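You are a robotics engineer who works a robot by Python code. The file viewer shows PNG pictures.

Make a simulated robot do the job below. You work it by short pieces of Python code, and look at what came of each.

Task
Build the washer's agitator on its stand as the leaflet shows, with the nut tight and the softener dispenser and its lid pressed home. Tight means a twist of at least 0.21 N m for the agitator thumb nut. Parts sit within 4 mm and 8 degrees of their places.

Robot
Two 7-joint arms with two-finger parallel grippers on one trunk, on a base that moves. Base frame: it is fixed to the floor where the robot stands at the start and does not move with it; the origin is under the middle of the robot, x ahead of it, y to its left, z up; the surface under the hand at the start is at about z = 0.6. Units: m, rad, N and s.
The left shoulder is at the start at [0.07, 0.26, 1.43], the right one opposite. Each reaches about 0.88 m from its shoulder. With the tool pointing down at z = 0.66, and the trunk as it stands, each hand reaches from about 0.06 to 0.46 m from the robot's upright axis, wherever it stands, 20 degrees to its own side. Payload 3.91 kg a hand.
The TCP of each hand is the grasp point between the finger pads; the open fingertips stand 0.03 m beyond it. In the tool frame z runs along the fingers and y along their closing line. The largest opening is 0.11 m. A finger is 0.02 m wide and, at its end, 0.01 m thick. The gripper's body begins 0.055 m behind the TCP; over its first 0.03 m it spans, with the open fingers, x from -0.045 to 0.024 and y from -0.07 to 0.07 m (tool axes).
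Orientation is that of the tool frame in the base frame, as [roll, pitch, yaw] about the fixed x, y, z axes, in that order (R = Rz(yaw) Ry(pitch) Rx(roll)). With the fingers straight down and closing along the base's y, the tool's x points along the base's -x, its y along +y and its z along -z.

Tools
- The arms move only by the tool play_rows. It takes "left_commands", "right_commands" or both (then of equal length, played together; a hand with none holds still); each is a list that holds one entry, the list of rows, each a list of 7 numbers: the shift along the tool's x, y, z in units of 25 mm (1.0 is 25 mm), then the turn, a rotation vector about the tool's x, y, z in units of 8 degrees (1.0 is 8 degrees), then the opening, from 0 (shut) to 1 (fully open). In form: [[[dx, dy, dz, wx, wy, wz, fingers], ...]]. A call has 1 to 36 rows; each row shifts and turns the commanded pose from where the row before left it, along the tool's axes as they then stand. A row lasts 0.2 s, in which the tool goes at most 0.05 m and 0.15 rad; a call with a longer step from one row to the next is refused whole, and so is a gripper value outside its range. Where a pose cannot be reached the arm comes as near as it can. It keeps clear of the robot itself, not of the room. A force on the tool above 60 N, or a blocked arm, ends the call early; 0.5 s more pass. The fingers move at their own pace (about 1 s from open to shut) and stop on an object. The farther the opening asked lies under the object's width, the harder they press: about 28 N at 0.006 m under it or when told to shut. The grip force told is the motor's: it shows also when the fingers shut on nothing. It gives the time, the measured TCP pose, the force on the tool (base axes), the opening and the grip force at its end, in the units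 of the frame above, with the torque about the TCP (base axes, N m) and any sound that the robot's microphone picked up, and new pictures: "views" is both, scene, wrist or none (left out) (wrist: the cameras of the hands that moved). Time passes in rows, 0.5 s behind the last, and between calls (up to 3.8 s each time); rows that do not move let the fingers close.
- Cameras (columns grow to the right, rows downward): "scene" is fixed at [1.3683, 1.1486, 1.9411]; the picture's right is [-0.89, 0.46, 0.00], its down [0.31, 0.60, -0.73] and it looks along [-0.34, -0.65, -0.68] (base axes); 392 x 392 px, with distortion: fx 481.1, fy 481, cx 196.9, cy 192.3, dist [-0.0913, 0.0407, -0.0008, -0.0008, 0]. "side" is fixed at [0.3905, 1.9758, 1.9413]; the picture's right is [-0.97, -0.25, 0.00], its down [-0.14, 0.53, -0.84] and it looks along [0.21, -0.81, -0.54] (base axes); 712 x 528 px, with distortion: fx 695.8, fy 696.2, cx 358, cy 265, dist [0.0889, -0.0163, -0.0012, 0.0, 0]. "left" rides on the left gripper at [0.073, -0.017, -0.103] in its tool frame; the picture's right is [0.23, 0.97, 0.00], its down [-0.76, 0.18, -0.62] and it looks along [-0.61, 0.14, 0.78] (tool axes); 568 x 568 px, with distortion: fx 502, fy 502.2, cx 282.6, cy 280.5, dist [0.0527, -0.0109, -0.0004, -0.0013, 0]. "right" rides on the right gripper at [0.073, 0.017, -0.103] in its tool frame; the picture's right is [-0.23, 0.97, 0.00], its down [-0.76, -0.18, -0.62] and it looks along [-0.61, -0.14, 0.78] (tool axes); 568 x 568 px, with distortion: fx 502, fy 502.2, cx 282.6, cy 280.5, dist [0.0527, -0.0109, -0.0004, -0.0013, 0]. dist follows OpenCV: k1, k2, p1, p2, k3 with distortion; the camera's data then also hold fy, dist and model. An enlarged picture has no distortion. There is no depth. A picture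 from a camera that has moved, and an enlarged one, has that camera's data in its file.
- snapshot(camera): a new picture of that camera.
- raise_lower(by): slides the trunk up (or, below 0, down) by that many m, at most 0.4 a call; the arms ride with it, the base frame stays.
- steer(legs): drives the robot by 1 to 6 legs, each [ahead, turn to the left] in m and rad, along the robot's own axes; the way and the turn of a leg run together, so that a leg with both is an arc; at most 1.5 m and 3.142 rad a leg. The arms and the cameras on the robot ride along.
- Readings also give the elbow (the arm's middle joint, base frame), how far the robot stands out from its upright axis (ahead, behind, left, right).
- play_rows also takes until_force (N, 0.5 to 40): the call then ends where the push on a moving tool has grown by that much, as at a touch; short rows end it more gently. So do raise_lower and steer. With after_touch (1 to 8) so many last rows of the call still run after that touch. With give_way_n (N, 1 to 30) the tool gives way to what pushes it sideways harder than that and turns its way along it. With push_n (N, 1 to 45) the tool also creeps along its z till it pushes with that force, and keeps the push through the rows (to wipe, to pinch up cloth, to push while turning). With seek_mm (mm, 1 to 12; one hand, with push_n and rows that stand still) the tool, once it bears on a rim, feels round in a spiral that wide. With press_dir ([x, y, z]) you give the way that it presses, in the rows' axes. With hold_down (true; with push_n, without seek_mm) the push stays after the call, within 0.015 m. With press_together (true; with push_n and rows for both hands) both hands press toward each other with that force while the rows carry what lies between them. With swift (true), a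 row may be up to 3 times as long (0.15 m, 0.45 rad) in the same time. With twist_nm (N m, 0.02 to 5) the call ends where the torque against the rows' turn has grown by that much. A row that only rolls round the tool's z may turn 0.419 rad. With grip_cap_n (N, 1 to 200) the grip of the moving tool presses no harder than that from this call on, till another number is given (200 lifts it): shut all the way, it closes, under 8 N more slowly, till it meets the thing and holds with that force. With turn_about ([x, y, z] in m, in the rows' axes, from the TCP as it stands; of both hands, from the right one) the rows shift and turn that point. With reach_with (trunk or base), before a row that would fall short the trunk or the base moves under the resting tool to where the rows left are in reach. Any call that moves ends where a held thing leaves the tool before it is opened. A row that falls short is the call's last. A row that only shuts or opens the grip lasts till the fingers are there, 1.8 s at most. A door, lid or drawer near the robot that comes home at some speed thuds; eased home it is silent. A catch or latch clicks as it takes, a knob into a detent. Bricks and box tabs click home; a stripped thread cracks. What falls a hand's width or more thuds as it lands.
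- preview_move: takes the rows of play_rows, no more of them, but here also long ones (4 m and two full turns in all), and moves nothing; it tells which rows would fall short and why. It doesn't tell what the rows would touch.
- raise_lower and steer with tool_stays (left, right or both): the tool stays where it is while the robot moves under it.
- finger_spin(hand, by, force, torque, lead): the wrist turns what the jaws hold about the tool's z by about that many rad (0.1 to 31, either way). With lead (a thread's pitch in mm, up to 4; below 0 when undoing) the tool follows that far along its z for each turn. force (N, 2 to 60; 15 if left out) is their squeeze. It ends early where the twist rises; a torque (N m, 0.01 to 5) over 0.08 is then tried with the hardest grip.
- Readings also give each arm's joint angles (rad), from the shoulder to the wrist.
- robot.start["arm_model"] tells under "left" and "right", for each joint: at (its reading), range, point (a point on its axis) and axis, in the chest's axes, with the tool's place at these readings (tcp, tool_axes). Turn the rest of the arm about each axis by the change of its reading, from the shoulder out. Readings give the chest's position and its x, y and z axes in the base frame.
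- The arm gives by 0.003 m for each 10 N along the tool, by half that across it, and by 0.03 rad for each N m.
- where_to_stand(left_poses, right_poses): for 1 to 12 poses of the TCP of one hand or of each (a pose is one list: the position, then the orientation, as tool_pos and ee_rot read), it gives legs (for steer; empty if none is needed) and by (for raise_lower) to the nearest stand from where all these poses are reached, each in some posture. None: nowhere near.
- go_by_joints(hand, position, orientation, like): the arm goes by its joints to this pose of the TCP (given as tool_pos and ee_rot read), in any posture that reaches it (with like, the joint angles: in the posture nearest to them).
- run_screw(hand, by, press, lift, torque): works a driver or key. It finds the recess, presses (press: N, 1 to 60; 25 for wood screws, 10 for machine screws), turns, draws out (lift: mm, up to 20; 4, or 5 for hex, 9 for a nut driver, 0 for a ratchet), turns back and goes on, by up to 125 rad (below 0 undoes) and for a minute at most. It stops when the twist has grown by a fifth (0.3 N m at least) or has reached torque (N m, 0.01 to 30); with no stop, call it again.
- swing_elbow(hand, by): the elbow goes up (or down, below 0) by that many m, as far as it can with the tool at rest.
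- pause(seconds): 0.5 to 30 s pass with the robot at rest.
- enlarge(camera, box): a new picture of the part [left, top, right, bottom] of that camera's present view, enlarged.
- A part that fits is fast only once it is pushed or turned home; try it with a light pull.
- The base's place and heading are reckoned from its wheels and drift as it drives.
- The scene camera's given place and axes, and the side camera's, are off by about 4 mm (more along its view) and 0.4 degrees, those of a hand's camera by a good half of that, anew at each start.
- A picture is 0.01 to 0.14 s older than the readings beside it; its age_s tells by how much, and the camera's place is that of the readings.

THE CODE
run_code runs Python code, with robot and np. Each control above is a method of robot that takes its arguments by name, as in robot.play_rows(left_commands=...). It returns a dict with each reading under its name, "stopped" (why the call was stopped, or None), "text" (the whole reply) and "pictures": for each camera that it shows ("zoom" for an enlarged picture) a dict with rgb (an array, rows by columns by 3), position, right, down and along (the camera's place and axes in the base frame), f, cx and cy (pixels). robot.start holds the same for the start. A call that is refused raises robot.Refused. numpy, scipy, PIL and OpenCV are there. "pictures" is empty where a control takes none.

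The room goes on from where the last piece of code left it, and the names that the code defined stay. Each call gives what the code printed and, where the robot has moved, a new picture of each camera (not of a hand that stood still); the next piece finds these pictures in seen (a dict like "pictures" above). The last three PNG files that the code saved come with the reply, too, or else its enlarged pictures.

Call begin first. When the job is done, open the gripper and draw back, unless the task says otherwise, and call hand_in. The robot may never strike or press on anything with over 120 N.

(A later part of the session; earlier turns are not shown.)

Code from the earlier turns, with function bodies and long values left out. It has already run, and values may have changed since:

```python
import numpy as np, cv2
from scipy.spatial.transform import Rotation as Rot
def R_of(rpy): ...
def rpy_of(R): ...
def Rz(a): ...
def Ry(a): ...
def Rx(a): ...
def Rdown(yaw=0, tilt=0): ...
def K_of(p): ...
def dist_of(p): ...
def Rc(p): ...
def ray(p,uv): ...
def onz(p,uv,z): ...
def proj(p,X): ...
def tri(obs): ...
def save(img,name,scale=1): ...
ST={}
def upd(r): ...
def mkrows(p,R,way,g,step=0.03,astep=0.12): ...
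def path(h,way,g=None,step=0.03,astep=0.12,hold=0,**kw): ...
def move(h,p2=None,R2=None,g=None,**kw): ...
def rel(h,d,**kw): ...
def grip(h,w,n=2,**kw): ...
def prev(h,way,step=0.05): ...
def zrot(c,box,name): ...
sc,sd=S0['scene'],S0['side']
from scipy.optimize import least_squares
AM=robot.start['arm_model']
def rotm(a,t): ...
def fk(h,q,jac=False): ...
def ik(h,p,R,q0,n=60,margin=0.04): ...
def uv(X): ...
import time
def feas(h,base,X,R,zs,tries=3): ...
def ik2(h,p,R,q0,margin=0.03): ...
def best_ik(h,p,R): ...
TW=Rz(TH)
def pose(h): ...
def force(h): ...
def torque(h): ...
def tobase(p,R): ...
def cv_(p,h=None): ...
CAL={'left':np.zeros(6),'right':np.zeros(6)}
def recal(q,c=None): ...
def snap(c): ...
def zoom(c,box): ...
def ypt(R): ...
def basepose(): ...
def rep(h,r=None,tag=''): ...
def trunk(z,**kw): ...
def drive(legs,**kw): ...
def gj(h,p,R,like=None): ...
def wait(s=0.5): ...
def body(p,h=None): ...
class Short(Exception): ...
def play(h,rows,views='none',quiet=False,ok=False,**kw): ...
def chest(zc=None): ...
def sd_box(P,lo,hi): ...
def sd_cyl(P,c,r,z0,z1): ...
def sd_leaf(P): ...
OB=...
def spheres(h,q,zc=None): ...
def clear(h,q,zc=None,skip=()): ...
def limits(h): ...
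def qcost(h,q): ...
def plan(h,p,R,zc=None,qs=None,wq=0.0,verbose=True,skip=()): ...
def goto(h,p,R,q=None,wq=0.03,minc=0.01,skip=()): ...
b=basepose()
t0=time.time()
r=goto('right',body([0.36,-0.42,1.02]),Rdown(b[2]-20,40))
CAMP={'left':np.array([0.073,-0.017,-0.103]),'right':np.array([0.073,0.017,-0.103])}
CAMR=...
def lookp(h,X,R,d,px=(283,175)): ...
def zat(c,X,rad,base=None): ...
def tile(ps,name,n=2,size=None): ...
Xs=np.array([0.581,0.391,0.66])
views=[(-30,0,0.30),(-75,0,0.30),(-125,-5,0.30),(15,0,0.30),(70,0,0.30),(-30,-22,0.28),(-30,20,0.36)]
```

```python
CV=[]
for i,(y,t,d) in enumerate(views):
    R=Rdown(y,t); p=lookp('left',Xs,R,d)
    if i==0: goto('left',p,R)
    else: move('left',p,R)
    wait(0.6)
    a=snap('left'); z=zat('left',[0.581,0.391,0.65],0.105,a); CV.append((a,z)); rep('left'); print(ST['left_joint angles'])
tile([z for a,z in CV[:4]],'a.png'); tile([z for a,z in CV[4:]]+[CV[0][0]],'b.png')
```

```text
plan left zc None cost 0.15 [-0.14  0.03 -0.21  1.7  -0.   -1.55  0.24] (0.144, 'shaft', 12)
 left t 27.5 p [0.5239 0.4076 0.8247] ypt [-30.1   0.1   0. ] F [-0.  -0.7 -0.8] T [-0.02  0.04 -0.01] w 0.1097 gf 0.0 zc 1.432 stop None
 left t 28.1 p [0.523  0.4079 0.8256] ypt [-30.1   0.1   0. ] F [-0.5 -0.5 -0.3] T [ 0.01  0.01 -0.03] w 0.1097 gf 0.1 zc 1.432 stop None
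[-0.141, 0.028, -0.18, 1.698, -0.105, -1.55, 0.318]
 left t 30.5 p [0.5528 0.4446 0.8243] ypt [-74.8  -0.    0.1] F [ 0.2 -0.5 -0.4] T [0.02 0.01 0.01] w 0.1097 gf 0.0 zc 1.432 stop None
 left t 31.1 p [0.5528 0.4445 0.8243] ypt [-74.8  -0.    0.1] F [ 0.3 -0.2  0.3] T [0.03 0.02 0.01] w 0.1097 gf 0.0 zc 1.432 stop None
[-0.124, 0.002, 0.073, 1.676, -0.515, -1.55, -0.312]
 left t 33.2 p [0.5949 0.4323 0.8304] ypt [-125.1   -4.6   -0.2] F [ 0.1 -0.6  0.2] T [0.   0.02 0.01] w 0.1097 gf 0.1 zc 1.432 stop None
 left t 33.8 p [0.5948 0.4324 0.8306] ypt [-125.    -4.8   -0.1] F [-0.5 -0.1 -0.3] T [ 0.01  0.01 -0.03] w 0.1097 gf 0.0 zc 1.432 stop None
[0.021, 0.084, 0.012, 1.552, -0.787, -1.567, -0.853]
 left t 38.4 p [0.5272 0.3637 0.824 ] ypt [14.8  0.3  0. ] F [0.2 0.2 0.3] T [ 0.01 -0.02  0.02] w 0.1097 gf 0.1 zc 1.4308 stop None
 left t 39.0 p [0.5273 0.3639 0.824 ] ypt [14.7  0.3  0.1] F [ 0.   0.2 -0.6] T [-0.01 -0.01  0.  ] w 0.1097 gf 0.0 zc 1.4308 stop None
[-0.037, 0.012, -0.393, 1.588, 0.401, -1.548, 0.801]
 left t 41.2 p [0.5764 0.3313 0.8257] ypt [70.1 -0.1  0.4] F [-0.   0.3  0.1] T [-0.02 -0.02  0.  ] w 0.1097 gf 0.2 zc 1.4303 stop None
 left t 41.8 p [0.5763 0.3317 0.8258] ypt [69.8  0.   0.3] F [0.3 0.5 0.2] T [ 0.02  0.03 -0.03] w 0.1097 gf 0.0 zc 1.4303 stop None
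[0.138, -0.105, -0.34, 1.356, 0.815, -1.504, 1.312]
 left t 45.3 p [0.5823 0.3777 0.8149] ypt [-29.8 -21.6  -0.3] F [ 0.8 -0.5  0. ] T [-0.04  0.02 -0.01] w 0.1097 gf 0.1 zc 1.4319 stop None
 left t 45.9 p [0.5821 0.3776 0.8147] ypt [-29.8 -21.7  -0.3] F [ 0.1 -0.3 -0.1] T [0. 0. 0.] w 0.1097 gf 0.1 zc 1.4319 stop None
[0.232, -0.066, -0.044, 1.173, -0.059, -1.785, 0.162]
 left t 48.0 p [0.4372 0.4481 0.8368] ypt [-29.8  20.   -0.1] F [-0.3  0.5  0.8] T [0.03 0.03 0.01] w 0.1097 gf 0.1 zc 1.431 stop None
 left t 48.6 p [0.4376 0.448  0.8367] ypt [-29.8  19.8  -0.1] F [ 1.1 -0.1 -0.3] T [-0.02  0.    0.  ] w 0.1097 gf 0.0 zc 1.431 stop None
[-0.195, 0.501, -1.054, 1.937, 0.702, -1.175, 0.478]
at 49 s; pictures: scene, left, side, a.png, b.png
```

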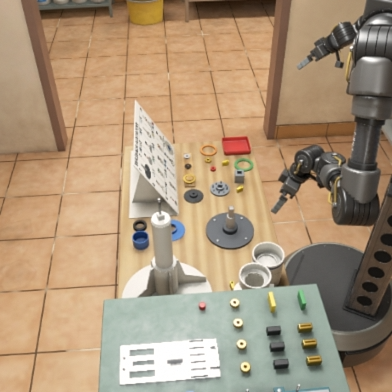

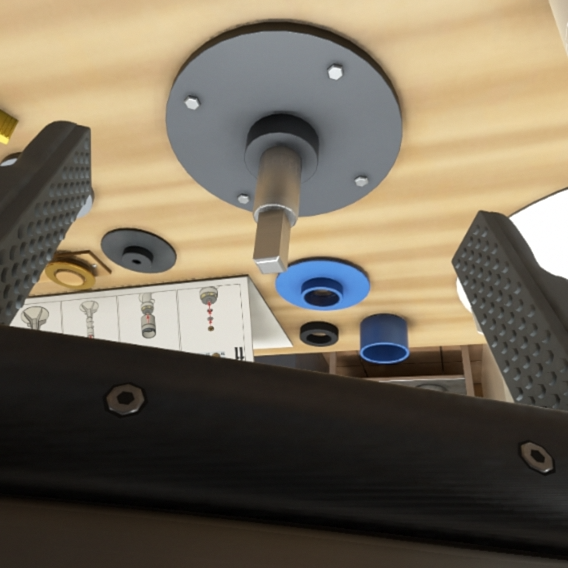

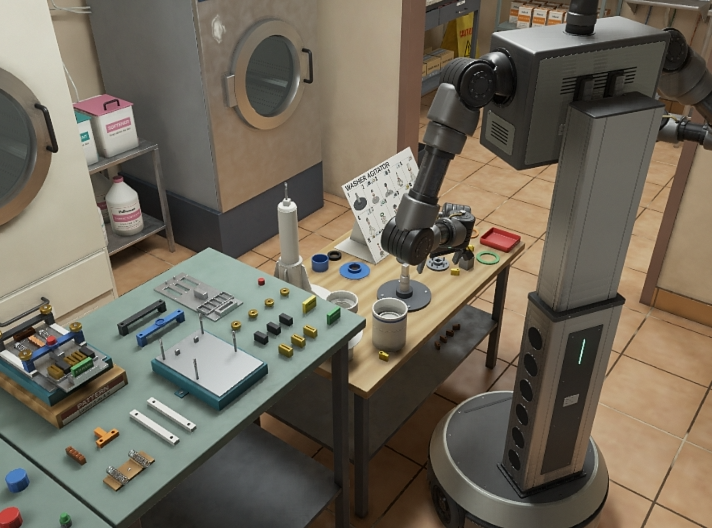

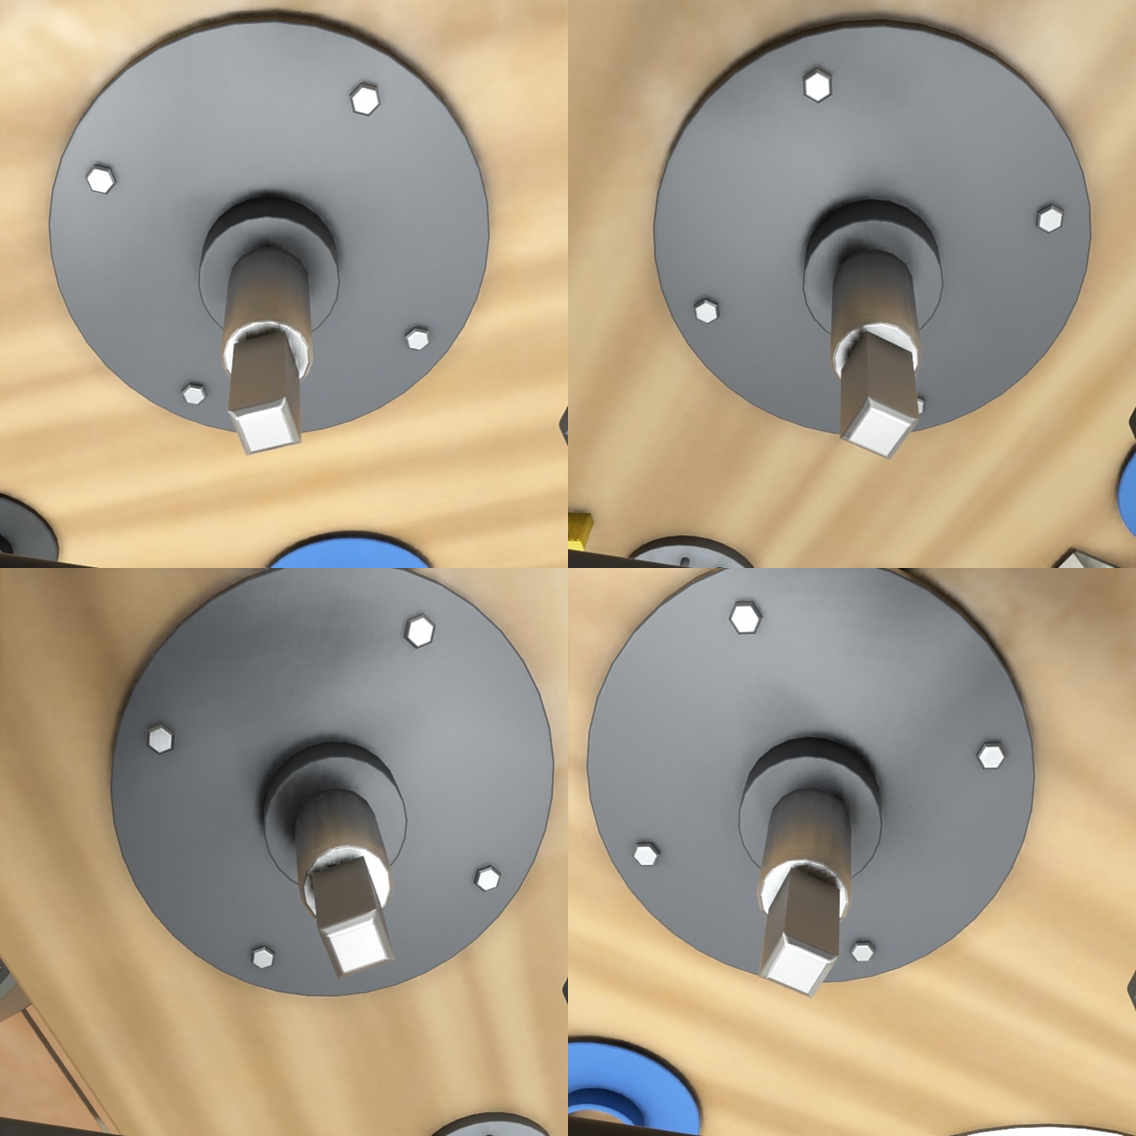

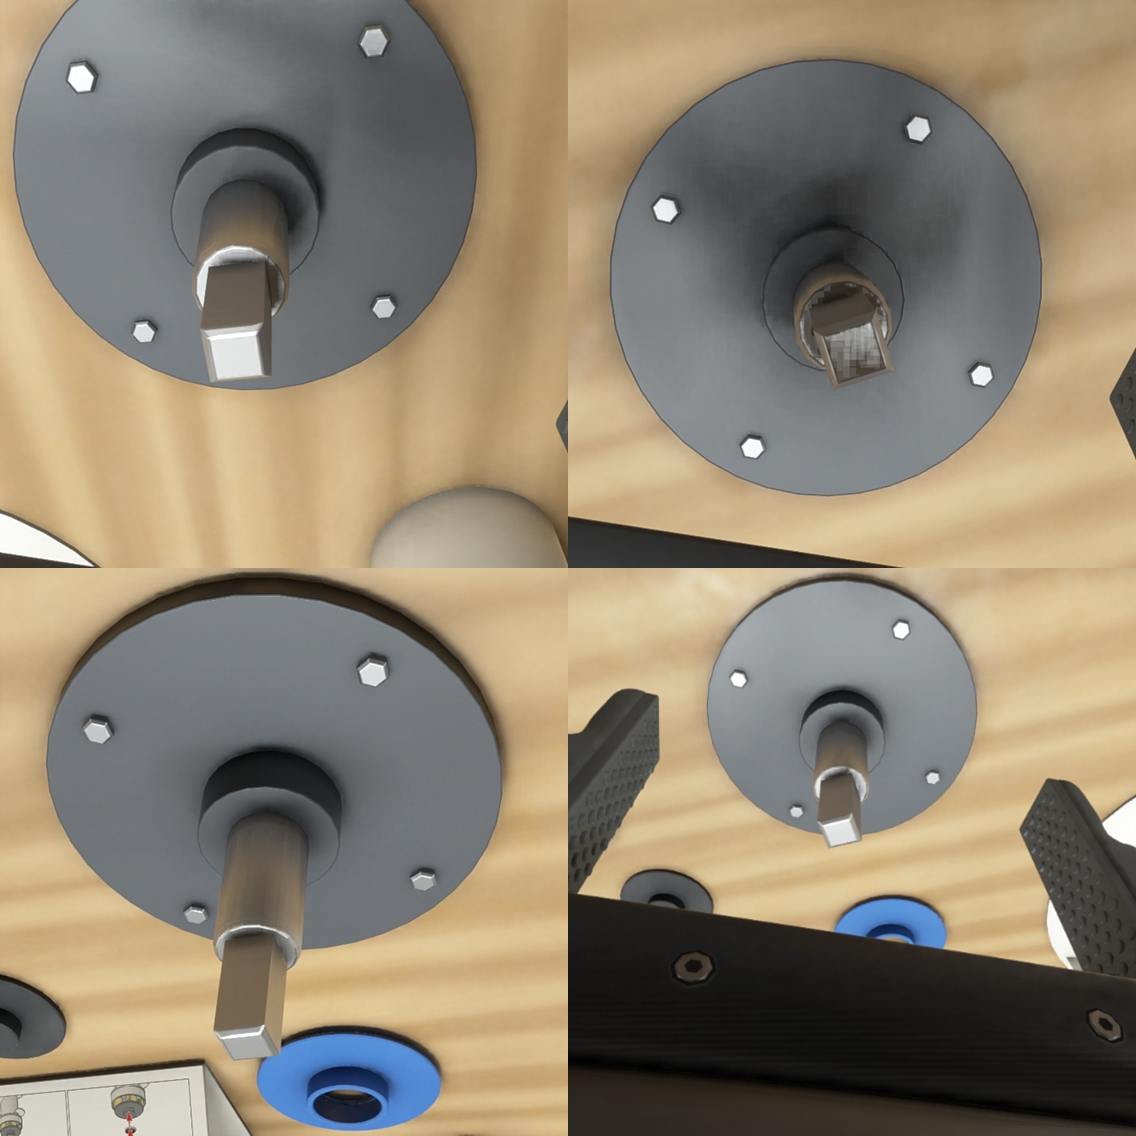

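```python
pts=[[(100,180),(365,100),(417,340),(194,395)],
[(818-568,87),(1049-568,219),(707-568,312)],
[(161,740-568),(419,631-568),(486,879-568),(262,958-568)],
[(745-568,618-568),(990-568,757-568),(645-568,855-568),(862-568,952-568)],
[(81,78),(373,42),(384,308),(144,332)],
[(665-568,210),(918-568,129),(981-568,375),(752-568,447)],
[(97,732-568),(373,673-568),(423,882-568),(195,916-568)]]
def blob(img,uv_,r=15):
    g=img.astype(np.float32).mean(2); s=6
    u,v=int(round(uv_[0])),int(round(uv_[1]))
    sub=cv2.resize(g[v-r:v+r+1,u-r:u+r+1],None,fx=s,fy=s,interpolation=cv2.INTER_CUBIC)
    c=sub[(r*s-12):(r*s+18),(r*s-12):(r*s+18)].mean()
    m=(sub>c-0.3*(c-np.percentile(sub,15))).astype(np.uint8)
    m=cv2.morphologyEx(m,cv2.MORPH_OPEN,np.ones((15,15),np.uint8))
    n,lab=cv2.connectedComponents(m); ys,xs=np.nonzero(lab==lab[r*s+3,r*s+3])
    return np.array([u-r+(xs.mean()+0.5)/s-0.5,v-r+(ys.mean()+0.5)/s-0.5])
B0=np.array([onz(CV[0][1],u,0.62) for u in pts[0]]); print(B0)
OBS=[]
for (a,z),ps in zip(CV,pts):
    for u in ps:
        k=np.argmin(np.linalg.norm(B0-onz(z,u,0.62),axis=1)); u2=blob(z['rgb'],u)
        if np.linalg.norm(u2-u)>2: print('big',u,u2); u2=np.array(u,float)
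        OBS.append((z,k,u2))
def res(x,prior=True):
    out=[]
    for z,k,u in OBS:
        recal(z,x[:6]); X=x[6:].reshape(-1,3)[k]
        out+=list((proj(z,X)-u)*np.linalg.norm(X-z['position'])/z['f']*1000)
    return np.r_[out,x[:3]/0.003*0.3,x[3:6]/0.005*0.3] if prior else np.array(out)
x0=np.r_[np.zeros(6),B0.ravel()]
s=least_squares(res,x0,x_scale=0.001); print(s.x[:6]); print(s.x[6:].reshape(-1,3),s.x[6:].reshape(-1,3).mean(0))
e=res(s.x,False).reshape(-1,2); print(np.sqrt((e**2).mean())); print(np.round(e,2).tolist())
print(np.sqrt(np.diag(np.linalg.inv(s.jac.T@s.jac)))[:9]*0.3)
```

```text
[[0.5416 0.3302 0.62  ]
 [0.5426 0.4334 0.62  ]
 [0.6457 0.432  0.62  ]
 [0.6447 0.3293 0.62  ]]
[ 0.0044 -0.0066 -0.0025 -0.0152 -0.0084  0.0012]
[[0.542  0.3255 0.6124]
 [0.5433 0.4323 0.6128]
 [0.65   0.4309 0.6134]
 [0.6486 0.3241 0.6133]] [0.596  0.3782 0.613 ]
0.5237514033645062
[[-0.39, -0.07], [-0.42, -0.15], [-0.65, -0.66], [-0.46, -0.39], [0.54, 0.17], [0.61, 0.39], [0.12, 0.15], [-0.92, 0.05], [-0.08, -0.03], [-0.43, -0.05], [-0.61, -0.22], [-0.13, -1.17], [0.12, -1.07], [-0.61, -0.67], [-0.21, -0.97], [-0.26, 0.34], [0.16, 0.15], [-0.09, -0.38], [-0.14, 0.31], [0.35, 0.89], [-0.17, 0.47], [0.04, -0.17], [0.63, 0.3], [0.72, 0.58], [1.14, 0.93], [0.69, 0.74], [0.34, 0.44]]
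[0.0012 0.0008 0.0022 0.0017 0.0024 0.0042 0.0004 0.0005 0.0006]
at 49 s; pictures: none, as the robot has not moved
```

```python
CAL['left']=s.x[:6].copy(); BL=s.x[6:].reshape(-1,3).copy()
Xs=np.array([0.596,0.378,0.615])
views=[(-30,5,0.48,(283,175)),(-30,5,0.42,(160,90)),(-30,5,0.42,(420,100)),(-30,0,0.42,(300,280)),(-30,0,0.31,(283,130)),(-30,-10,0.29,(283,150)),(-100,-5,0.45,(283,175)),(-150,-8,0.31,(283,150)),(-150,-8,0.43,(283,175)),(-80,-8,0.3,(283,150)),(40,0,0.45,(283,175)),(40,-8,0.3,(283,150)),(100,-8,0.31,(283,150)),(100,-8,0.42,(283,175))]
for y,t,d,px in views:
    R=Rdown(y,t); p=lookp('left',Xs,R,d,px); 
    if p[2]<0.785: print('low',p); p[2]=0.785
    b=plan('left',p,R,wq=0.03,verbose=False)
    if b is None or b[0]>1.5: print('skip',y,t,d); continue
    if abs(ypt(pose('left')[1])[0]-y)>50 or abs(b[1][2]-ST['left_joint angles'][2])>0.5:
        if min(p[2],pose('left')[0][2])<0.84:
            if pose('left')[0][2]<0.84: move('left',np.r_[pose('left')[0][:2],0.85],quiet=True)
            goto('left',np.r_[p[:2],max(p[2],0.85)],R)
        else: goto('left',p,R,q=b[1])
    move('left',p,R,quiet=True); wait(0.5)
    a=snap('left'); z=zat('left',Xs,0.10,a); CV.append((a,z))
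print(len(CV))
tile([z for a,z in CV[7:]],'a.png',n=4,size=284)
```

```text
plan left zc None cost 0.51 [-0.32  0.22 -0.47  2.21  0.   -1.75  0.55] (0.176, 'green', 3)
 left t 51.4 p [0.4364 0.4313 0.93  ] ypt [-29.9   4.8   0. ] F [-0.3 -0.   0.1] T [-0.    0.03 -0.01] w 0.1097 gf 0.0 zc 1.4313 stop None
 left t 54.8 p [0.5545 0.4931 0.8949] ypt [-30.1   5.2   0. ] F [-0.7 -0.9  0.5] T [-0.01 -0.01  0.01] w 0.1097 gf 0.0 zc 1.4306 stop None
 left t 58.0 p [0.4911 0.306  0.895 ] ypt [-30.1   5.3  -0.1] F [ 0.9  0.1 -0.2] T [-0.   -0.02 -0.02] w 0.1097 gf 0.1 zc 1.4306 stop None
low [0.5797 0.3757 0.7817]
plan left zc None cost 0.69 [ 1.18  0.69 -1.97  1.91 -1.13 -0.5   1.57] (0.211, 'agis', 3)
 left t 70.7 p [0.5836 0.4779 0.9265] ypt [-99.9  -5.    0. ] F [-0.7 -0.7 -0.7] T [-0.02  0.    0.  ] w 0.1097 gf 0.0 zc 1.4309 stop None
plan left zc None cost 0.56 [ 0.76  0.51 -1.39  1.47 -1.26 -0.79  0.31] (0.163, 'shaft', 12)
 left t 75.3 p [0.6108 0.4008 0.8526] ypt [-150.    -8.1    0.2] F [ 0.  -0.5  0.1] T [-0.    0.01 -0.01] w 0.1097 gf 0.1 zc 1.4313 stop None
plan left zc None cost 0.28 [ 1.25  0.59 -2.08  1.7  -1.   -0.46  0.61] (0.186, 'agi', 18)
 left t 80.7 p [0.6469 0.4398 0.9119] ypt [-150.    -7.8   -0.1] F [ 0.  -1.8  0. ] T [-0.   -0.02  0.  ] w 0.1097 gf 0.1 zc 1.4326 stop None
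plan left zc None cost 0.58 [ 0.05  0.07 -0.25  1.58  0.   -1.73 -0.6 ] (0.164, 'shaft', 12)
 left t 86.8 p [0.5812 0.3967 0.8526] ypt [-80.2  -8.2   0.1] F [-0.5  0.6  0.4] T [0.01 0.01 0.02] w 0.1097 gf 0.0 zc 1.4301 stop None
plan left zc None cost 0.79 [ 0.11 -0.06 -0.46  1.69  0.   -1.82  1.72] (0.244, 'shaft', 14)
 left t 93.6 p [0.5185 0.2758 0.9153] ypt [39.9 -0.  -0.1] F [ 0.3  0.2 -0.6] T [ 0.    0.   -0.03] w 0.1097 gf 0.2 zc 1.4305 stop None
plan left zc None cost 0.37 [ 0.07 -0.13  0.03  1.53 -0.   -1.65  1.24] (0.164, 'shaft', 14)
 left t 97.6 p [0.5879 0.3556 0.8518] ypt [39.9 -7.9 -0.2] F [ 0.6  0.6 -0.3] T [-0.02  0.01 -0.01] w 0.1097 gf 0.0 zc 1.4305 stop None
plan left zc None cost 0.35 [ 0.07 -0.12 -0.03  1.54  0.3  -1.52  2.03] (0.164, 'shaft', 12)
 left t 102.2 p [0.6117 0.3549 0.8496] ypt [100.1  -8.   -0.1] F [-0.   0.3 -0.3] T [-0.01  0.03  0.  ] w 0.1097 gf 0.1 zc 1.4311 stop None
21
at 105 s; pictures: scene, left, side, a.png
```

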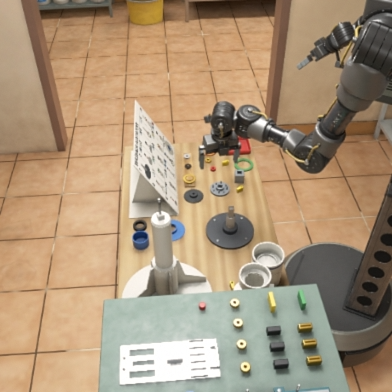

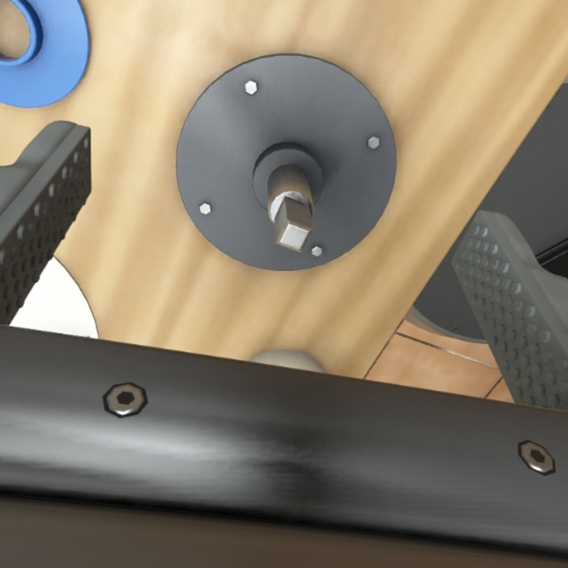

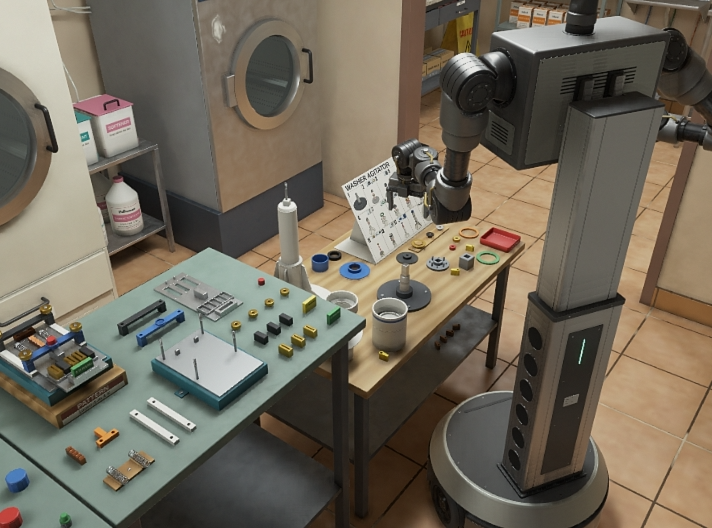

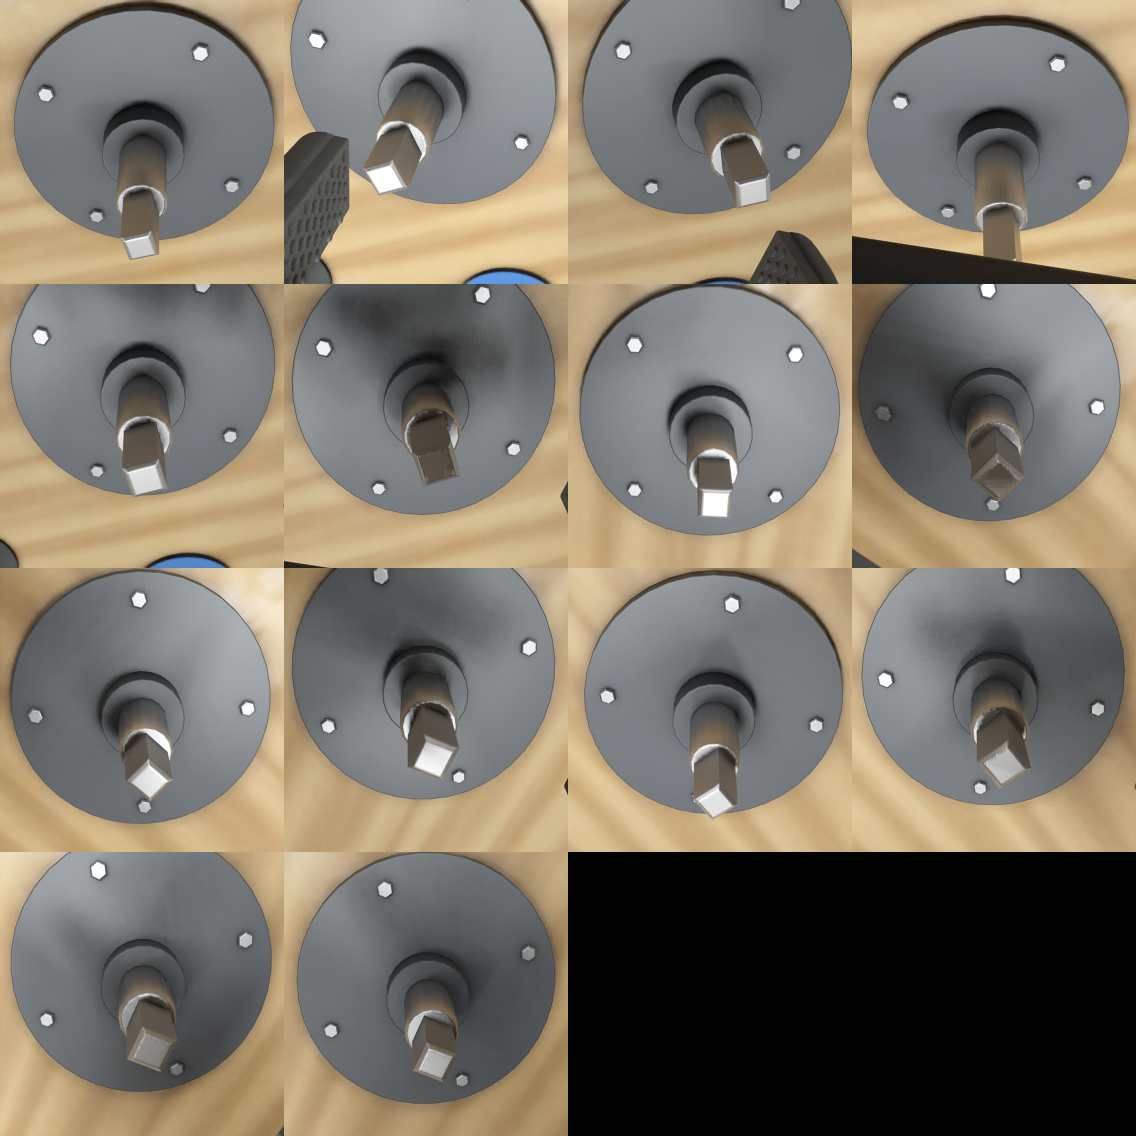

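```python
def findbolt(z,X,R=22):
    u=proj(z,X); g=cv2.GaussianBlur(z['rgb'][:,:,2].astype(np.float32),(0,0),3)-cv2.GaussianBlur(z['rgb'][:,:,2].astype(np.float32),(0,0),10)
    a,b=int(u[0]),int(u[1])
    if min(a,b)<R or max(a,b)>567-R: return None
    sub=g[b-R:b+R,a-R:a+R]; j,i=np.unravel_index(sub.argmax(),sub.shape)
    if sub.max()<30 or min(a-R+i,b-R+j)<22 or max(a-R+i,b-R+j)>545: return None
    return blob(z['rgb'],(a-R+i,b-R+j),r=20)
OBS=OBS[:27]
for n,(a,z) in enumerate(CV[7:]):
    recal(z)
    for k in range(4):
        if n==10 and np.linalg.norm(proj(z,BL[k])-[260,460])<30: continue
        u=findbolt(z,BL[k])
        if u is not None: OBS.append((z,k,u))
x0=np.r_[CAL['left'],BL.ravel()]
s=least_squares(res,x0,x_scale=0.001,loss='soft_l1'); print(s.x[:6]); print(s.x[6:].reshape(-1,3),s.x[6:].reshape(-1,3).mean(0))
e=res(s.x,False).reshape(-1,2); print(np.sqrt((e**2).mean()))
for n,(a,z) in enumerate(CV):
    ee=np.array([e[i] for i,o in enumerate(OBS) if o[0] is z]); print(n,len(ee),np.round(ee.mean(0),2),np.round(ee.std(0),2),np.round(ypt(z['tR'])),np.round(z['q'],1))
```

```text
[-0.0042 -0.0016  0.0015 -0.0054  0.0091  0.0092]
[[0.5426 0.3276 0.6143]
 [0.5447 0.4313 0.6139]
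 [0.6484 0.4292 0.6146]
 [0.6463 0.3255 0.6143]] [0.5955 0.3784 0.6143]
0.7924155336106325
0 4 [-0.56 -0.13] [0.28 0.07] [-30.   0.   0.] [-0.1  0.  -0.2  1.7 -0.1 -1.6  0.3]
1 3 [0.22 0.39] [0.16 0.19] [-75.  -0.   0.] [-0.1  0.   0.1  1.7 -0.5 -1.6 -0.3]
2 4 [-0.58  0.18] [0.09 0.22] [-125.   -5.   -0.] [ 0.   0.1  0.   1.6 -0.8 -1.6 -0.9]
3 4 [-0.29 -0.98] [0.15 0.29] [15.  0.  0.] [-0.   0.  -0.4  1.6  0.4 -1.5  0.8]
4 4 [0.01 0.06] [0.19 0.19] [70.  0.  0.] [ 0.1 -0.1 -0.3  1.4  0.8 -1.5  1.3]
5 4 [0.04 0.14] [0.28 0.13] [-30. -22.  -0.] [ 0.2 -0.1 -0.   1.2 -0.1 -1.8  0.2]
6 4 [1.12 2.11] [0.36 0.14] [-30.  20.  -0.] [-0.2  0.5 -1.1  1.9  0.7 -1.2  0.5]
7 4 [0.55 0.1 ] [0.15 0.2 ] [-30.   5.  -0.] [-0.3  0.2 -0.5  2.2  0.  -1.7  0.5]
8 3 [-0.42 -1.24] [0.31 1.64] [-30.   5.  -0.] [-0.2 -0.   0.1  2.   0.  -1.7 -0.1]
9 3 [-0.07 -0.5 ] [0.18 0.11] [-30.   4.   0.] [ 0.   0.1 -0.6  1.8  0.1 -1.7  0.6]
10 4 [-0.43 -1.04] [0.09 0.28] [-30.   0.  -0.] [-0.3  0.2 -0.5  1.9  0.1 -1.6  0.5]
11 3 [-0.52 -0.42] [0.18 0.21] [-30.   0.   0.] [-0.   0.  -0.2  1.5 -0.  -1.5  0.2]
12 4 [0.35 0.27] [0.25 0.05] [-30. -10.  -0.] [ 0.1 -0.  -0.1  1.2 -0.1 -1.6  0.2]
13 4 [0.24 0.2 ] [0.12 0.1 ] [-100.   -5.    0.] [ 1.1  0.7 -1.9  1.9 -1.2 -0.5  1.6]
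14 2 [1.42 1.15] [0.08 0.21] [-150.   -8.   -0.] [ 0.7  0.5 -1.4  1.3 -1.1 -0.8  0.1]
15 4 [-0.09 -0.67] [0.1  0.15] [-150.   -8.    0.] [ 1.2  0.6 -2.1  1.7 -1.  -0.5  0.6]
16 3 [ 0.35 -0.43] [0.07 0.05] [-80.  -8.  -0.] [ 0.1  0.1 -0.3  1.4 -0.  -1.5 -0.6]
17 3 [-0.65 -0.26] [0.1  0.17] [40. -0. -0.] [ 0.1 -0.1 -0.5  1.7  0.  -1.8  1.7]
18 3 [0.   1.29] [0.14 0.23] [40. -8.  0.] [ 0.1 -0.1  0.1  1.3 -0.  -1.5  1.2]
19 4 [ 0.07 -0.63] [0.79 1.19] [100.  -8.   0.] [ 0.1 -0.2  0.1  1.4  0.3 -1.3  1.9]
20 4 [0.27 1.61] [0.1  0.13] [100.  -8.   0.] [ 0.2 -0.1 -0.2  1.5  0.5 -1.6  2. ]
at 105 s; pictures: none, as the robot has not moved
```

```python
import copy
good=[o for i,o in enumerate(OBS) if not ((o[0] is CV[8][1] or o[0] is CV[19][1]) and np.linalg.norm(e[i]-np.median([e[j] for j,p in enumerate(OBS) if p[0] is o[0]],axis=0))>1)]
print(len(good),len(OBS))
cc,AA=chest()
for a,z in CV:
    p,R,_,J=fk('left',z['q'],True); z['J']=np.vstack([AA@J[:3],AA@J[3:]]); z['f0']=z['f']; z['c0']=(z['cx'],z['cy'])
    print(np.round((cc+AA@p-z['tp'])*1000,1),np.round(Rot.from_matrix(AA@R@z['tR'].T).as_rotvec()*1000,1))
def fitm(usej,usef,sj=0.005):
    def rs(x,prior=True):
        out=[]
        for z,k,u in good:
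            c=x[:6]; d=z['J']@x[18:25]*usej
            dRj=Rot.from_rotvec(d[3:]).as_matrix(); dR=dRj@Rot.from_rotvec(z['tR']@c[3:6]).as_matrix()
            pos=z['tp']+d[:3]+dRj@(z['nom']['position']+z['tR']@c[:3]-z['tp'])
            X=x[6:18].reshape(4,3)[k]; Xc=(X-pos)@(dR@Rc(z['nom']))
            n=Xc[:2]/Xc[2]*(1+x[25]*usef)+x[26:28]*usef
            out+=list((n-(u-z['c0'])/z['f0'])*Xc[2]*1000)
        return np.r_[out,x[:3]/0.003*0.4,x[3:6]/0.005*0.4,x[18:25]/sj*0.4,x[25:28]/0.01*0.4] if prior else np.array(out)
    s=least_squares(rs,np.r_[np.zeros(6),BL.ravel(),np.zeros(10)],x_scale=0.001)
    e=rs(s.x,False).reshape(-1,2)
    print(usej,usef,'rms',np.sqrt((e**2).mean()),'cam',s.x[:6],'j',s.x[18:25],'f',s.x[25:28],'c',s.x[6:18].reshape(4,3).mean(0))
    return s,e
for uj,uf in((0,0),(0,1),(1,0),(1,1)): s,e2=fitm(uj,uf)
for n,(a,z) in enumerate(CV):
    ee=np.array([e2[i] for i,o in enumerate(good) if o[0] is z]); print(n,len(ee),np.round(ee.mean(0),2),np.round(ee.std(0),2))
```

```text
73 75
[0.2 1.2 0.5] [-2.1 -1.   3.5]
[-1.3  1.   0.7] [ 0.2  2.5 -2. ]
[-0.7  1.1  0.3] [-2.4 -0.5  2.1]
[-0.4  1.3  0.2] [ 0.2 -0.2 -1.6]
[-1.3  0.5 -0.2] [-1.  -0.3  1.6]
[-0.9 -0.7 -0.7] [ 0.3 -0.4 -0.7]
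[-1.2  1.2 -0.5] [ 0.5 -1.1 -0. ]
[-1.1  0.9 -1.5] [-1.1  0.7  0.7]
[ 0.  1. -0.] [-0.4  0.  -0.8]
[-0.6  0.6  1. ] [-0.2 -1.4  0.7]
[-0.4  1.8  0.2] [-1.2 -1.5 -2.4]
[-1.7  2.6  0. ] [-0.7  1.7  0.5]
[-0.8  1.   0.4] [-1.4 -3.1 -2.3]
[-0.1  2.5 -0.2] [ 0.1 -1.   1.6]
[-1.1  1.1 -0.1] [-0.2 -2.8 -1.5]
[-1.5  1.1 -0.7] [-0.2 -1.9 -1.7]
[0.3 0.9 1.3] [ 2.4 -0.9 -1.1]
[-0.4 -0.1  1. ] [1.1 0.3 0.9]
[-0.2  1.9 -0.1] [2.1 1.1 1.7]
[-1.   1.5 -1.3] [ 0.1 -0.4  2.2]
[-1.4 -0.  -0. ] [ 0.4 -0.5  0. ]
0 0 rms 0.6800207128809084 cam [-0.0042 -0.0017  0.0029 -0.0057  0.0082  0.0085] j [0. 0. 0. 0. 0. 0. 0.] f [0. 0. 0.] c [0.5955 0.3784 0.6136]
0 1 rms 0.6771502897733757 cam [-0.0037 -0.0019  0.0017 -0.0045  0.0102  0.0089] j [-0.  0.  0.  0.  0.  0. -0.] f [ 0.0046 -0.001  -0.0014] c [0.5955 0.3784 0.6136]
1 0 rms 0.640733131394503 cam [-0.0036 -0.0016  0.0026 -0.005   0.0064  0.007 ] j [ 0.0006 -0.0028 -0.0013 -0.0012  0.0031  0.0004 -0.0052] f [0. 0. 0.] c [0.5943 0.3763 0.614 ]
1 1 rms 0.6361707969457162 cam [-0.0031 -0.0018  0.0014 -0.005   0.0098  0.0068] j [ 0.0006 -0.0028 -0.0014 -0.0012  0.0032  0.0004 -0.005 ] f [ 0.0051  0.0007 -0.0026] c [0.5943 0.3763 0.614 ]
0 4 [-0.5  -0.16] [0.25 0.07]
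1 3 [0.42 0.23] [0.15 0.14]
2 4 [-0.41 -0.08] [0.14 0.15]
3 4 [-0.39 -1.06] [0.17 0.14]
4 4 [-0.   -0.31] [0.18 0.18]
5 4 [0.27 0.34] [0.27 0.15]
6 4 [0.22 1.49] [0.28 0.06]
7 4 [ 0.65 -0.01] [0.11 0.1 ]
8 2 [-0.01 -0.4 ] [0.08 0.04]
9 3 [ 0.35 -0.69] [0.13 0.09]
10 4 [-0.57 -0.98] [0.09 0.22]
11 3 [-0.56 -0.41] [0.22 0.09]
12 4 [0.34 0.41] [0.26 0.12]
13 4 [ 0.08 -0.18] [0.16 0.19]
14 2 [0.95 1.46] [0.07 0.23]
15 4 [-0.33 -0.23] [0.11 0.24]
16 3 [ 0.34 -0.25] [0.09 0.05]
17 3 [-0.5  -0.28] [0.12 0.12]
18 3 [0.06 1.28] [0.11 0.17]
19 3 [-0.33 -1.31] [0.13 0.06]
20 4 [0.32 1.3 ] [0.17 0.09]
at 105 s; pictures: none, as the robot has not moved
```

```python
s,e2=fitm(0,0); CAL['left']=s.x[:6].copy(); BL=s.x[6:18].reshape(4,3).copy()
R=Rdown(-30,0)
goto('left',[0.58,0.385,0.86],R); move('left',[0.585,0.385,0.785],R)
def track():
    z=zoom('left',[180,20,380,220]); return z
z0=track(); g0=cv2.cvtColor(z0['rgb'],cv2.COLOR_RGB2GRAY).astype(np.float32)
win=cv2.createHanningWindow((568,568),cv2.CV_32F)
p0,Rr=pose('left'); cum=np.zeros(3)
for d in [(0,0,0)]*2+[(0,.5,0)]*4+[(0,-.5,0)]*4+[(.5,0,0)]*4+[(-.5,0,0)]*4:
    play('left',[[d[0]/25,d[1]/25,d[2]/25,0,0,0,1.0]],quiet=True); cum+=d
    z=track(); g=cv2.cvtColor(z['rgb'],cv2.COLOR_RGB2GRAY).astype(np.float32)
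    sh,_=cv2.phaseCorrelate(g0.copy(),g.copy(),win)
    X=onz(z0,(284,284),0.625); X2=onz(z0,np.array((284,284))-sh,0.625)
    p,R_=pose('left')
    print(cum,'read',np.round(Rr.T@(p-p0)*1000,2),np.round(Rot.from_matrix(Rr.T@R_).as_rotvec()*1000,1),'cam',np.round(Rr.T@(X2-X)*1000,2)[:2],ST['time_s'])
```

```text
0 0 rms 0.6800207128809084 cam [-0.0042 -0.0017  0.0029 -0.0057  0.0082  0.0085] j [0. 0. 0. 0. 0. 0. 0.] f [0. 0. 0.] c [0.5955 0.3784 0.6136]
plan left zc None cost 0.35 [ 0.01 -0.   -0.14  1.66 -0.   -1.66  0.17] (0.178, 'shaft', 13)
 left t 108.9 p [0.5793 0.3865 0.8636] ypt [-30.  -0.   0.] F [ 0.3  1.1 -0.3] T [ 0.02 -0.01 -0.01] w 0.1097 gf 0.0 zc 1.4311 stop None
 left t 110.5 p [0.5841 0.3856 0.7832] ypt [-30.  -0.   0.] F [0.2 0.2 0.1] T [ 0.02 -0.02  0.01] w 0.1097 gf 0.1 zc 1.4311 stop None
[0. 0. 0.] read [-0.   0.  -0.2] [-0. -2. -0.] cam [-0.19 -0.12] 110.8
[0. 0. 0.] read [-0.08 -0.06 -0.2 ] [0. 0. 0.] cam [-0.31 -0.1 ] 111.1
[0.  0.5 0. ] read [-0.42 -0.44 -1.2 ] [-0. -2. -0.] cam [-1.48  0.35] 111.5
[0. 1. 0.] read [-1.2  1.6 -0.4] [0. 0. 0.] cam [-2.32  1.87] 112.2
[0.  1.5 0. ] read [-1.2  1.6 -0.4] [0. 0. 0.] cam [-2.35  1.87] 112.4
[0. 2. 0.] read [-1.28  1.54 -0.4 ] [0. 0. 0.] cam [-2.4   1.78] 112.7
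[0.  1.5 0. ] read [-1.28  1.54 -0.4 ] [0. 0. 0.] cam [-2.4  1.9] 113.0
[0. 1. 0.] read [-1.74  1.32 -0.9 ] [0. 0. 0.] cam [-2.79  0.6 ] 113.5
[0.  0.5 0. ] read [-1.74  1.32 -0.9 ] [0. 0. 0.] cam [-2.9   0.58] 113.7
[0. 0. 0.] read [-2.84 -1.39  0.2 ] [0. 0. 0.] cam [-3.43 -0.91] 114.2
[0.5 0.  0. ] read [-3.18 -1.77 -0.9 ] [0. 0. 0.] cam [-2.45 -1.67] 114.6
[1. 0. 0.] read [-1.64 -0.48 -0.5 ] [0. 0. 0.] cam [-2.05 -0.83] 115.0
[1.5 0.  0. ] read [-1.56 -0.42 -0.5 ] [0. 0. 0.] cam [-1.91 -0.63] 115.3
[2. 0. 0.] read [ 0.14 -0.52 -1.4 ] [-0. -2. -0.] cam [-0.13 -0.2 ] 115.9
[1.5 0.  0. ] read [ 0.08 -0.44 -1.3 ] [0. 0. 0.] cam [-0.14 -0.12] 116.1
[1. 0. 0.] read [-1.16 -1.12  0.5 ] [0. 0. 0.] cam [-1.88 -0.73] 116.6
[0.5 0.  0. ] read [-1.6  0.8  0.1] [0. 0. 0.] cam [-2.54  0.57] 117.2
[0. 0. 0.] read [-2.5  -1.01  0.4 ] [0. 0. 0.] cam [-3.11 -0.53] 117.7
at 118 s; pictures: scene, left, side, 191_zoom.png, 193_zoom.png, 195_zoom.png
```

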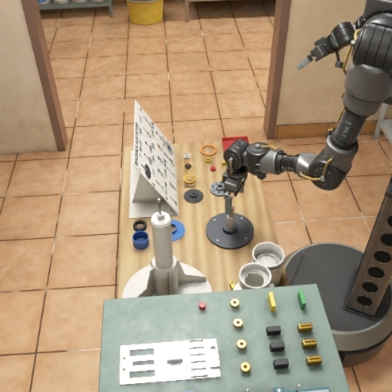

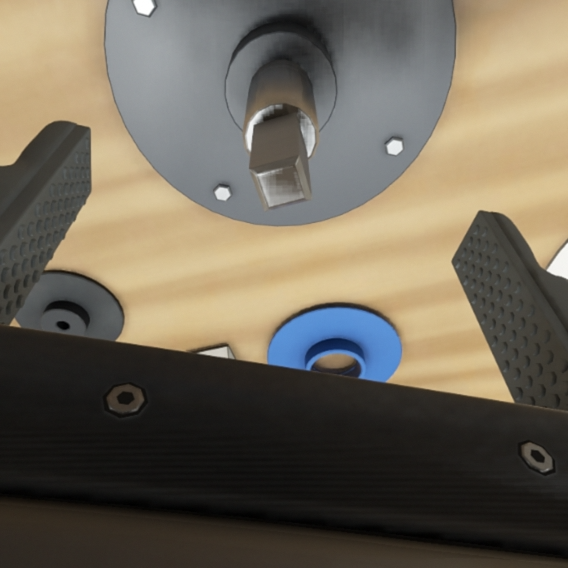

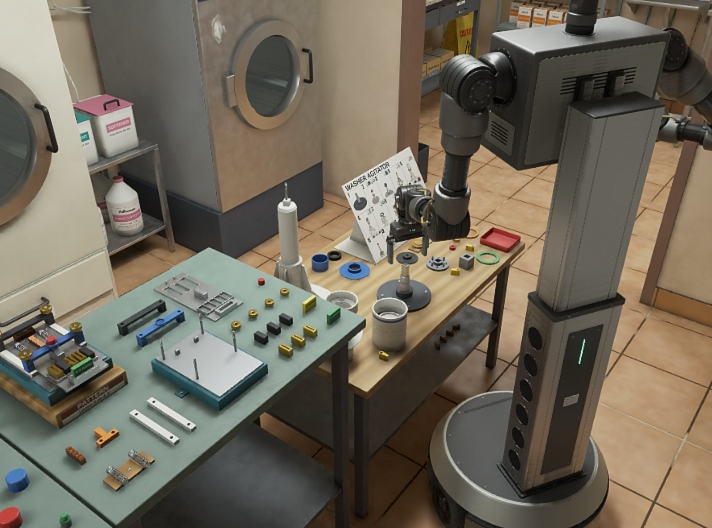

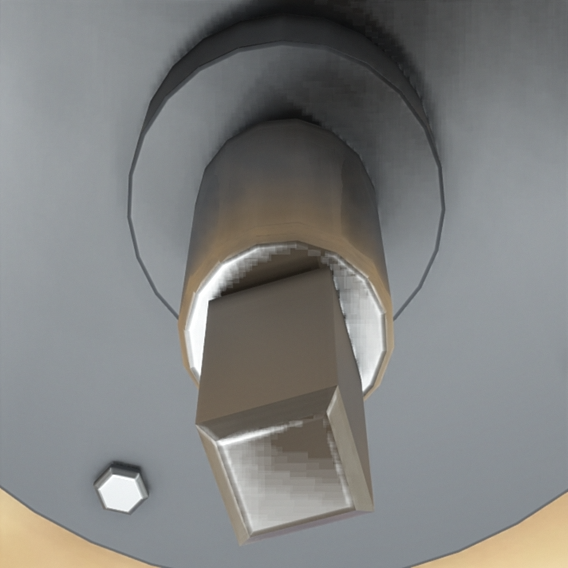

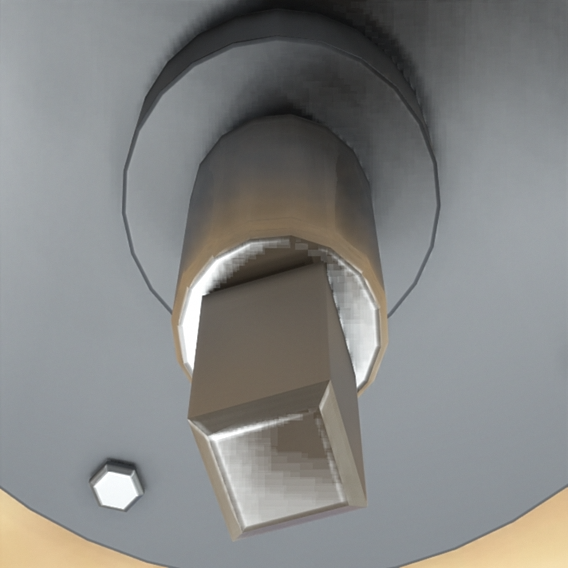

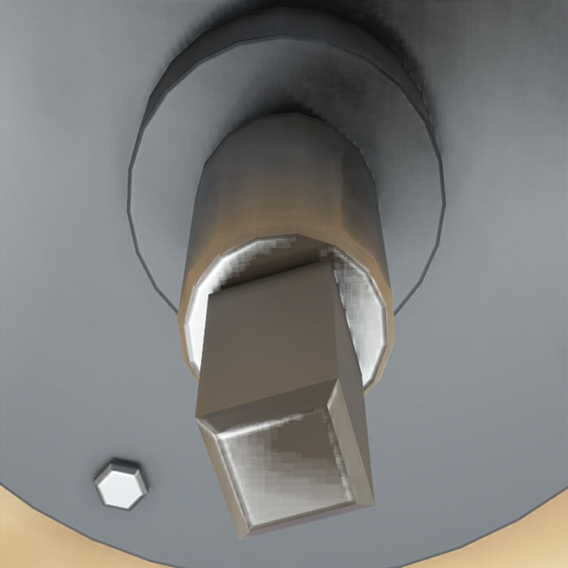

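```python
z0=track(); g0=cv2.cvtColor(z0['rgb'],cv2.COLOR_RGB2GRAY).astype(np.float32)
p0,Rr=pose('left'); cum=np.zeros(3)
def show(tag):
    z=track(); g=cv2.cvtColor(z['rgb'],cv2.COLOR_RGB2GRAY).astype(np.float32)
    sh,_=cv2.phaseCorrelate(g0.copy(),g.copy(),win)
    X=onz(z0,(284,284),0.66); X2=onz(z0,np.array((284,284))-sh,0.66)
    p,R_=pose('left')
    print(tag,cum,'read',np.round(Rr.T@(p-p0)*1000,1),ST['left_ee_rot'],'cam',np.round(Rr.T@(X2-X)*1000,1)[:2],ST['time_s'],ST['left_joint angles'])
for d in [(0,3,0),(0,-3,0),(3,0,0),(-3,0,0),(0,0,-10),(0,0,10),(0,0,-10),(0,0,10),(0,1,0),(0,-1,0)]:
    play('left',[[d[0]/25/4,d[1]/25/4,d[2]/25/4,0,0,0,1.0]]*4,quiet=True); cum+=d; show('mv ')
    play('left',[[0,0,0,0,0,0,1.0]]*8,quiet=True); show('hld')
save(np.zeros((8,8,3)),'n.png')
```

```text
mv  [0. 3. 0.] read [-0.9  2.3 -2.2] [3.141, 0.0, 2.217] cam [-0.1  3.7] 118.6 [0.044, -0.002, -0.129, 1.367, -0.019, -1.408, 0.178]
hld [0. 3. 0.] read [-0.7  2.3 -2.2] [3.141, 0.0, 2.217] cam [0.1 3.6] 120.3 [0.042, 0.0, -0.129, 1.367, -0.019, -1.408, 0.178]
mv  [0. 0. 0.] read [ 0.4 -0.6 -1.1] [3.141, 0.0, 2.217] cam [ 0.8 -0.1] 121.4 [0.042, -0.002, -0.14, 1.368, -0.014, -1.41, 0.183]
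hld [0. 0. 0.] read [ 0.4 -0.5 -1.2] [3.141, 0.0, 2.217] cam [ 0.8 -0. ] 123.1 [0.042, -0.002, -0.14, 1.368, -0.014, -1.41, 0.183]
mv  [3. 0. 0.] read [ 3.  -0.4 -1.9] [3.141, 0.0, 2.217] cam [ 3.3 -0.2] 124.2 [0.037, -0.002, -0.14, 1.375, -0.014, -1.41, 0.185]
hld [3. 0. 0.] read [ 3.  -0.3 -1.9] [3.141, 0.0, 2.217] cam [ 3.2 -0.2] 125.8 [0.037, -0.002, -0.14, 1.374, -0.014, -1.41, 0.185]
mv  [0. 0. 0.] read [ 1.7  0.2 -1.6] [3.141, 0.0, 2.217] cam [ 0.6 -0.7] 126.8 [0.044, -0.002, -0.14, 1.365, -0.014, -1.407, 0.185]
hld [0. 0. 0.] read [ 1.6  0.5 -1.6] [3.141, 0.0, 2.217] cam [ 0.4 -0.3] 128.5 [0.044, -0.002, -0.14, 1.365, -0.014, -1.408, 0.183]
mv  [  0.   0. -10.] read [  0.5   0.4 -12. ] [3.141, 0.002, 2.217] cam [-3.8  1.5] 129.6 [0.037, -0.002, -0.136, 1.408, -0.016, -1.443, 0.183]
hld [  0.   0. -10.] read [  0.5   0.3 -11.8] [3.141, 0.0, 2.217] cam [-4.   0.5] 131.3 [0.037, -0.002, -0.138, 1.407, -0.016, -1.443, 0.183]
mv  [0. 0. 0.] read [ 0.8  1.3 -0.9] [3.141, 0.0, 2.217] cam [-0.5  0.1] 132.5 [0.045, -0.002, -0.138, 1.363, -0.014, -1.408, 0.183]
hld [0. 0. 0.] read [ 0.7  1.2 -1.1] [3.141, 0.0, 2.217] cam [-0.5 -0.1] 134.1 [0.045, -0.002, -0.138, 1.363, -0.014, -1.408, 0.183]
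mv  [  0.   0. -10.] read [  0.1   0.7 -10.3] [3.141, 0.002, 2.217] cam [-4.5  1.2] 135.2 [0.038, -0.002, -0.136, 1.403, -0.016, -1.442, 0.182]
hld [  0.   0. -10.] read [  0.2   0.6 -10.1] [3.141, 0.0, 2.217] cam [-4.3  1.1] 136.9 [0.038, -0.002, -0.136, 1.403, -0.016, -1.44, 0.182]
mv  [0. 0. 0.] read [-0.1  0.3  0.1] [3.141, 0.0, 2.217] cam [-0.4  0.4] 138.1 [0.045, -0.002, -0.138, 1.363, -0.014, -1.408, 0.182]
hld [0. 0. 0.] read [-0.2  0.4 -0.1] [3.141, 0.0, 2.217] cam [-0.5  0.5] 139.8 [0.045, -0.002, -0.136, 1.365, -0.014, -1.408, 0.182]
mv  [0. 1. 0.] read [-0.1  0.3 -0.1] [3.141, 0.0, 2.217] cam [-0.5  0.4] 140.7 [0.045, -0.002, -0.136, 1.365, -0.014, -1.408, 0.182]
hld [0. 1. 0.] read [-0.1  0.3 -0.1] [3.141, 0.0, 2.217] cam [-0.5  0.4] 142.4 [0.045, -0.002, -0.136, 1.365, -0.014, -1.408, 0.182]
mv  [0. 0. 0.] read [ 0.1 -0.4 -1.5] [3.141, 0.0, 2.217] cam [ 0.3 -0.1] 143.4 [0.044, -0.002, -0.14, 1.367, -0.014, -1.408, 0.183]
hld [0. 0. 0.] read [ 0.2 -0.4 -1.5] [3.141, 0.0, 2.217] cam [ 0.5 -0.1] 145.1 [0.042, -0.002, -0.14, 1.367, -0.014, -1.408, 0.183]
at 145 s; pictures: scene, side, n.png
```

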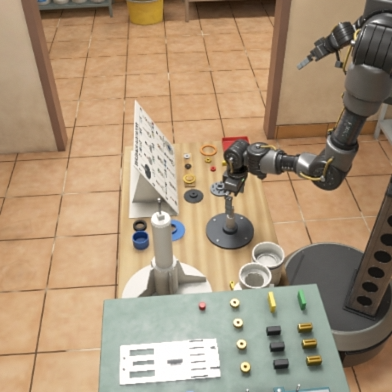

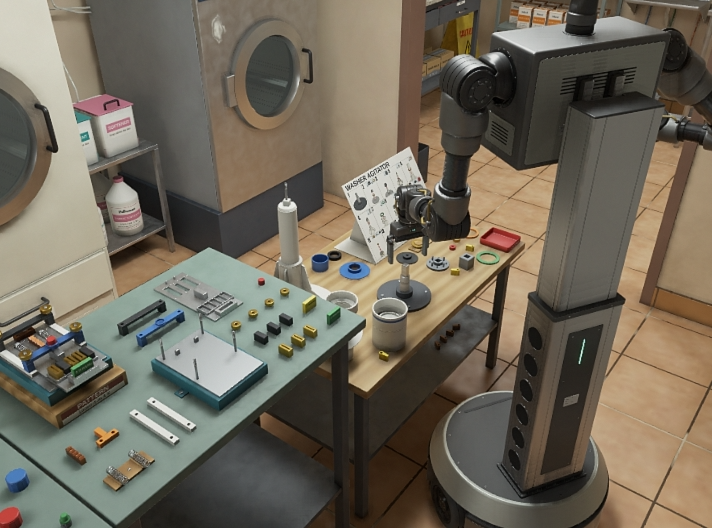

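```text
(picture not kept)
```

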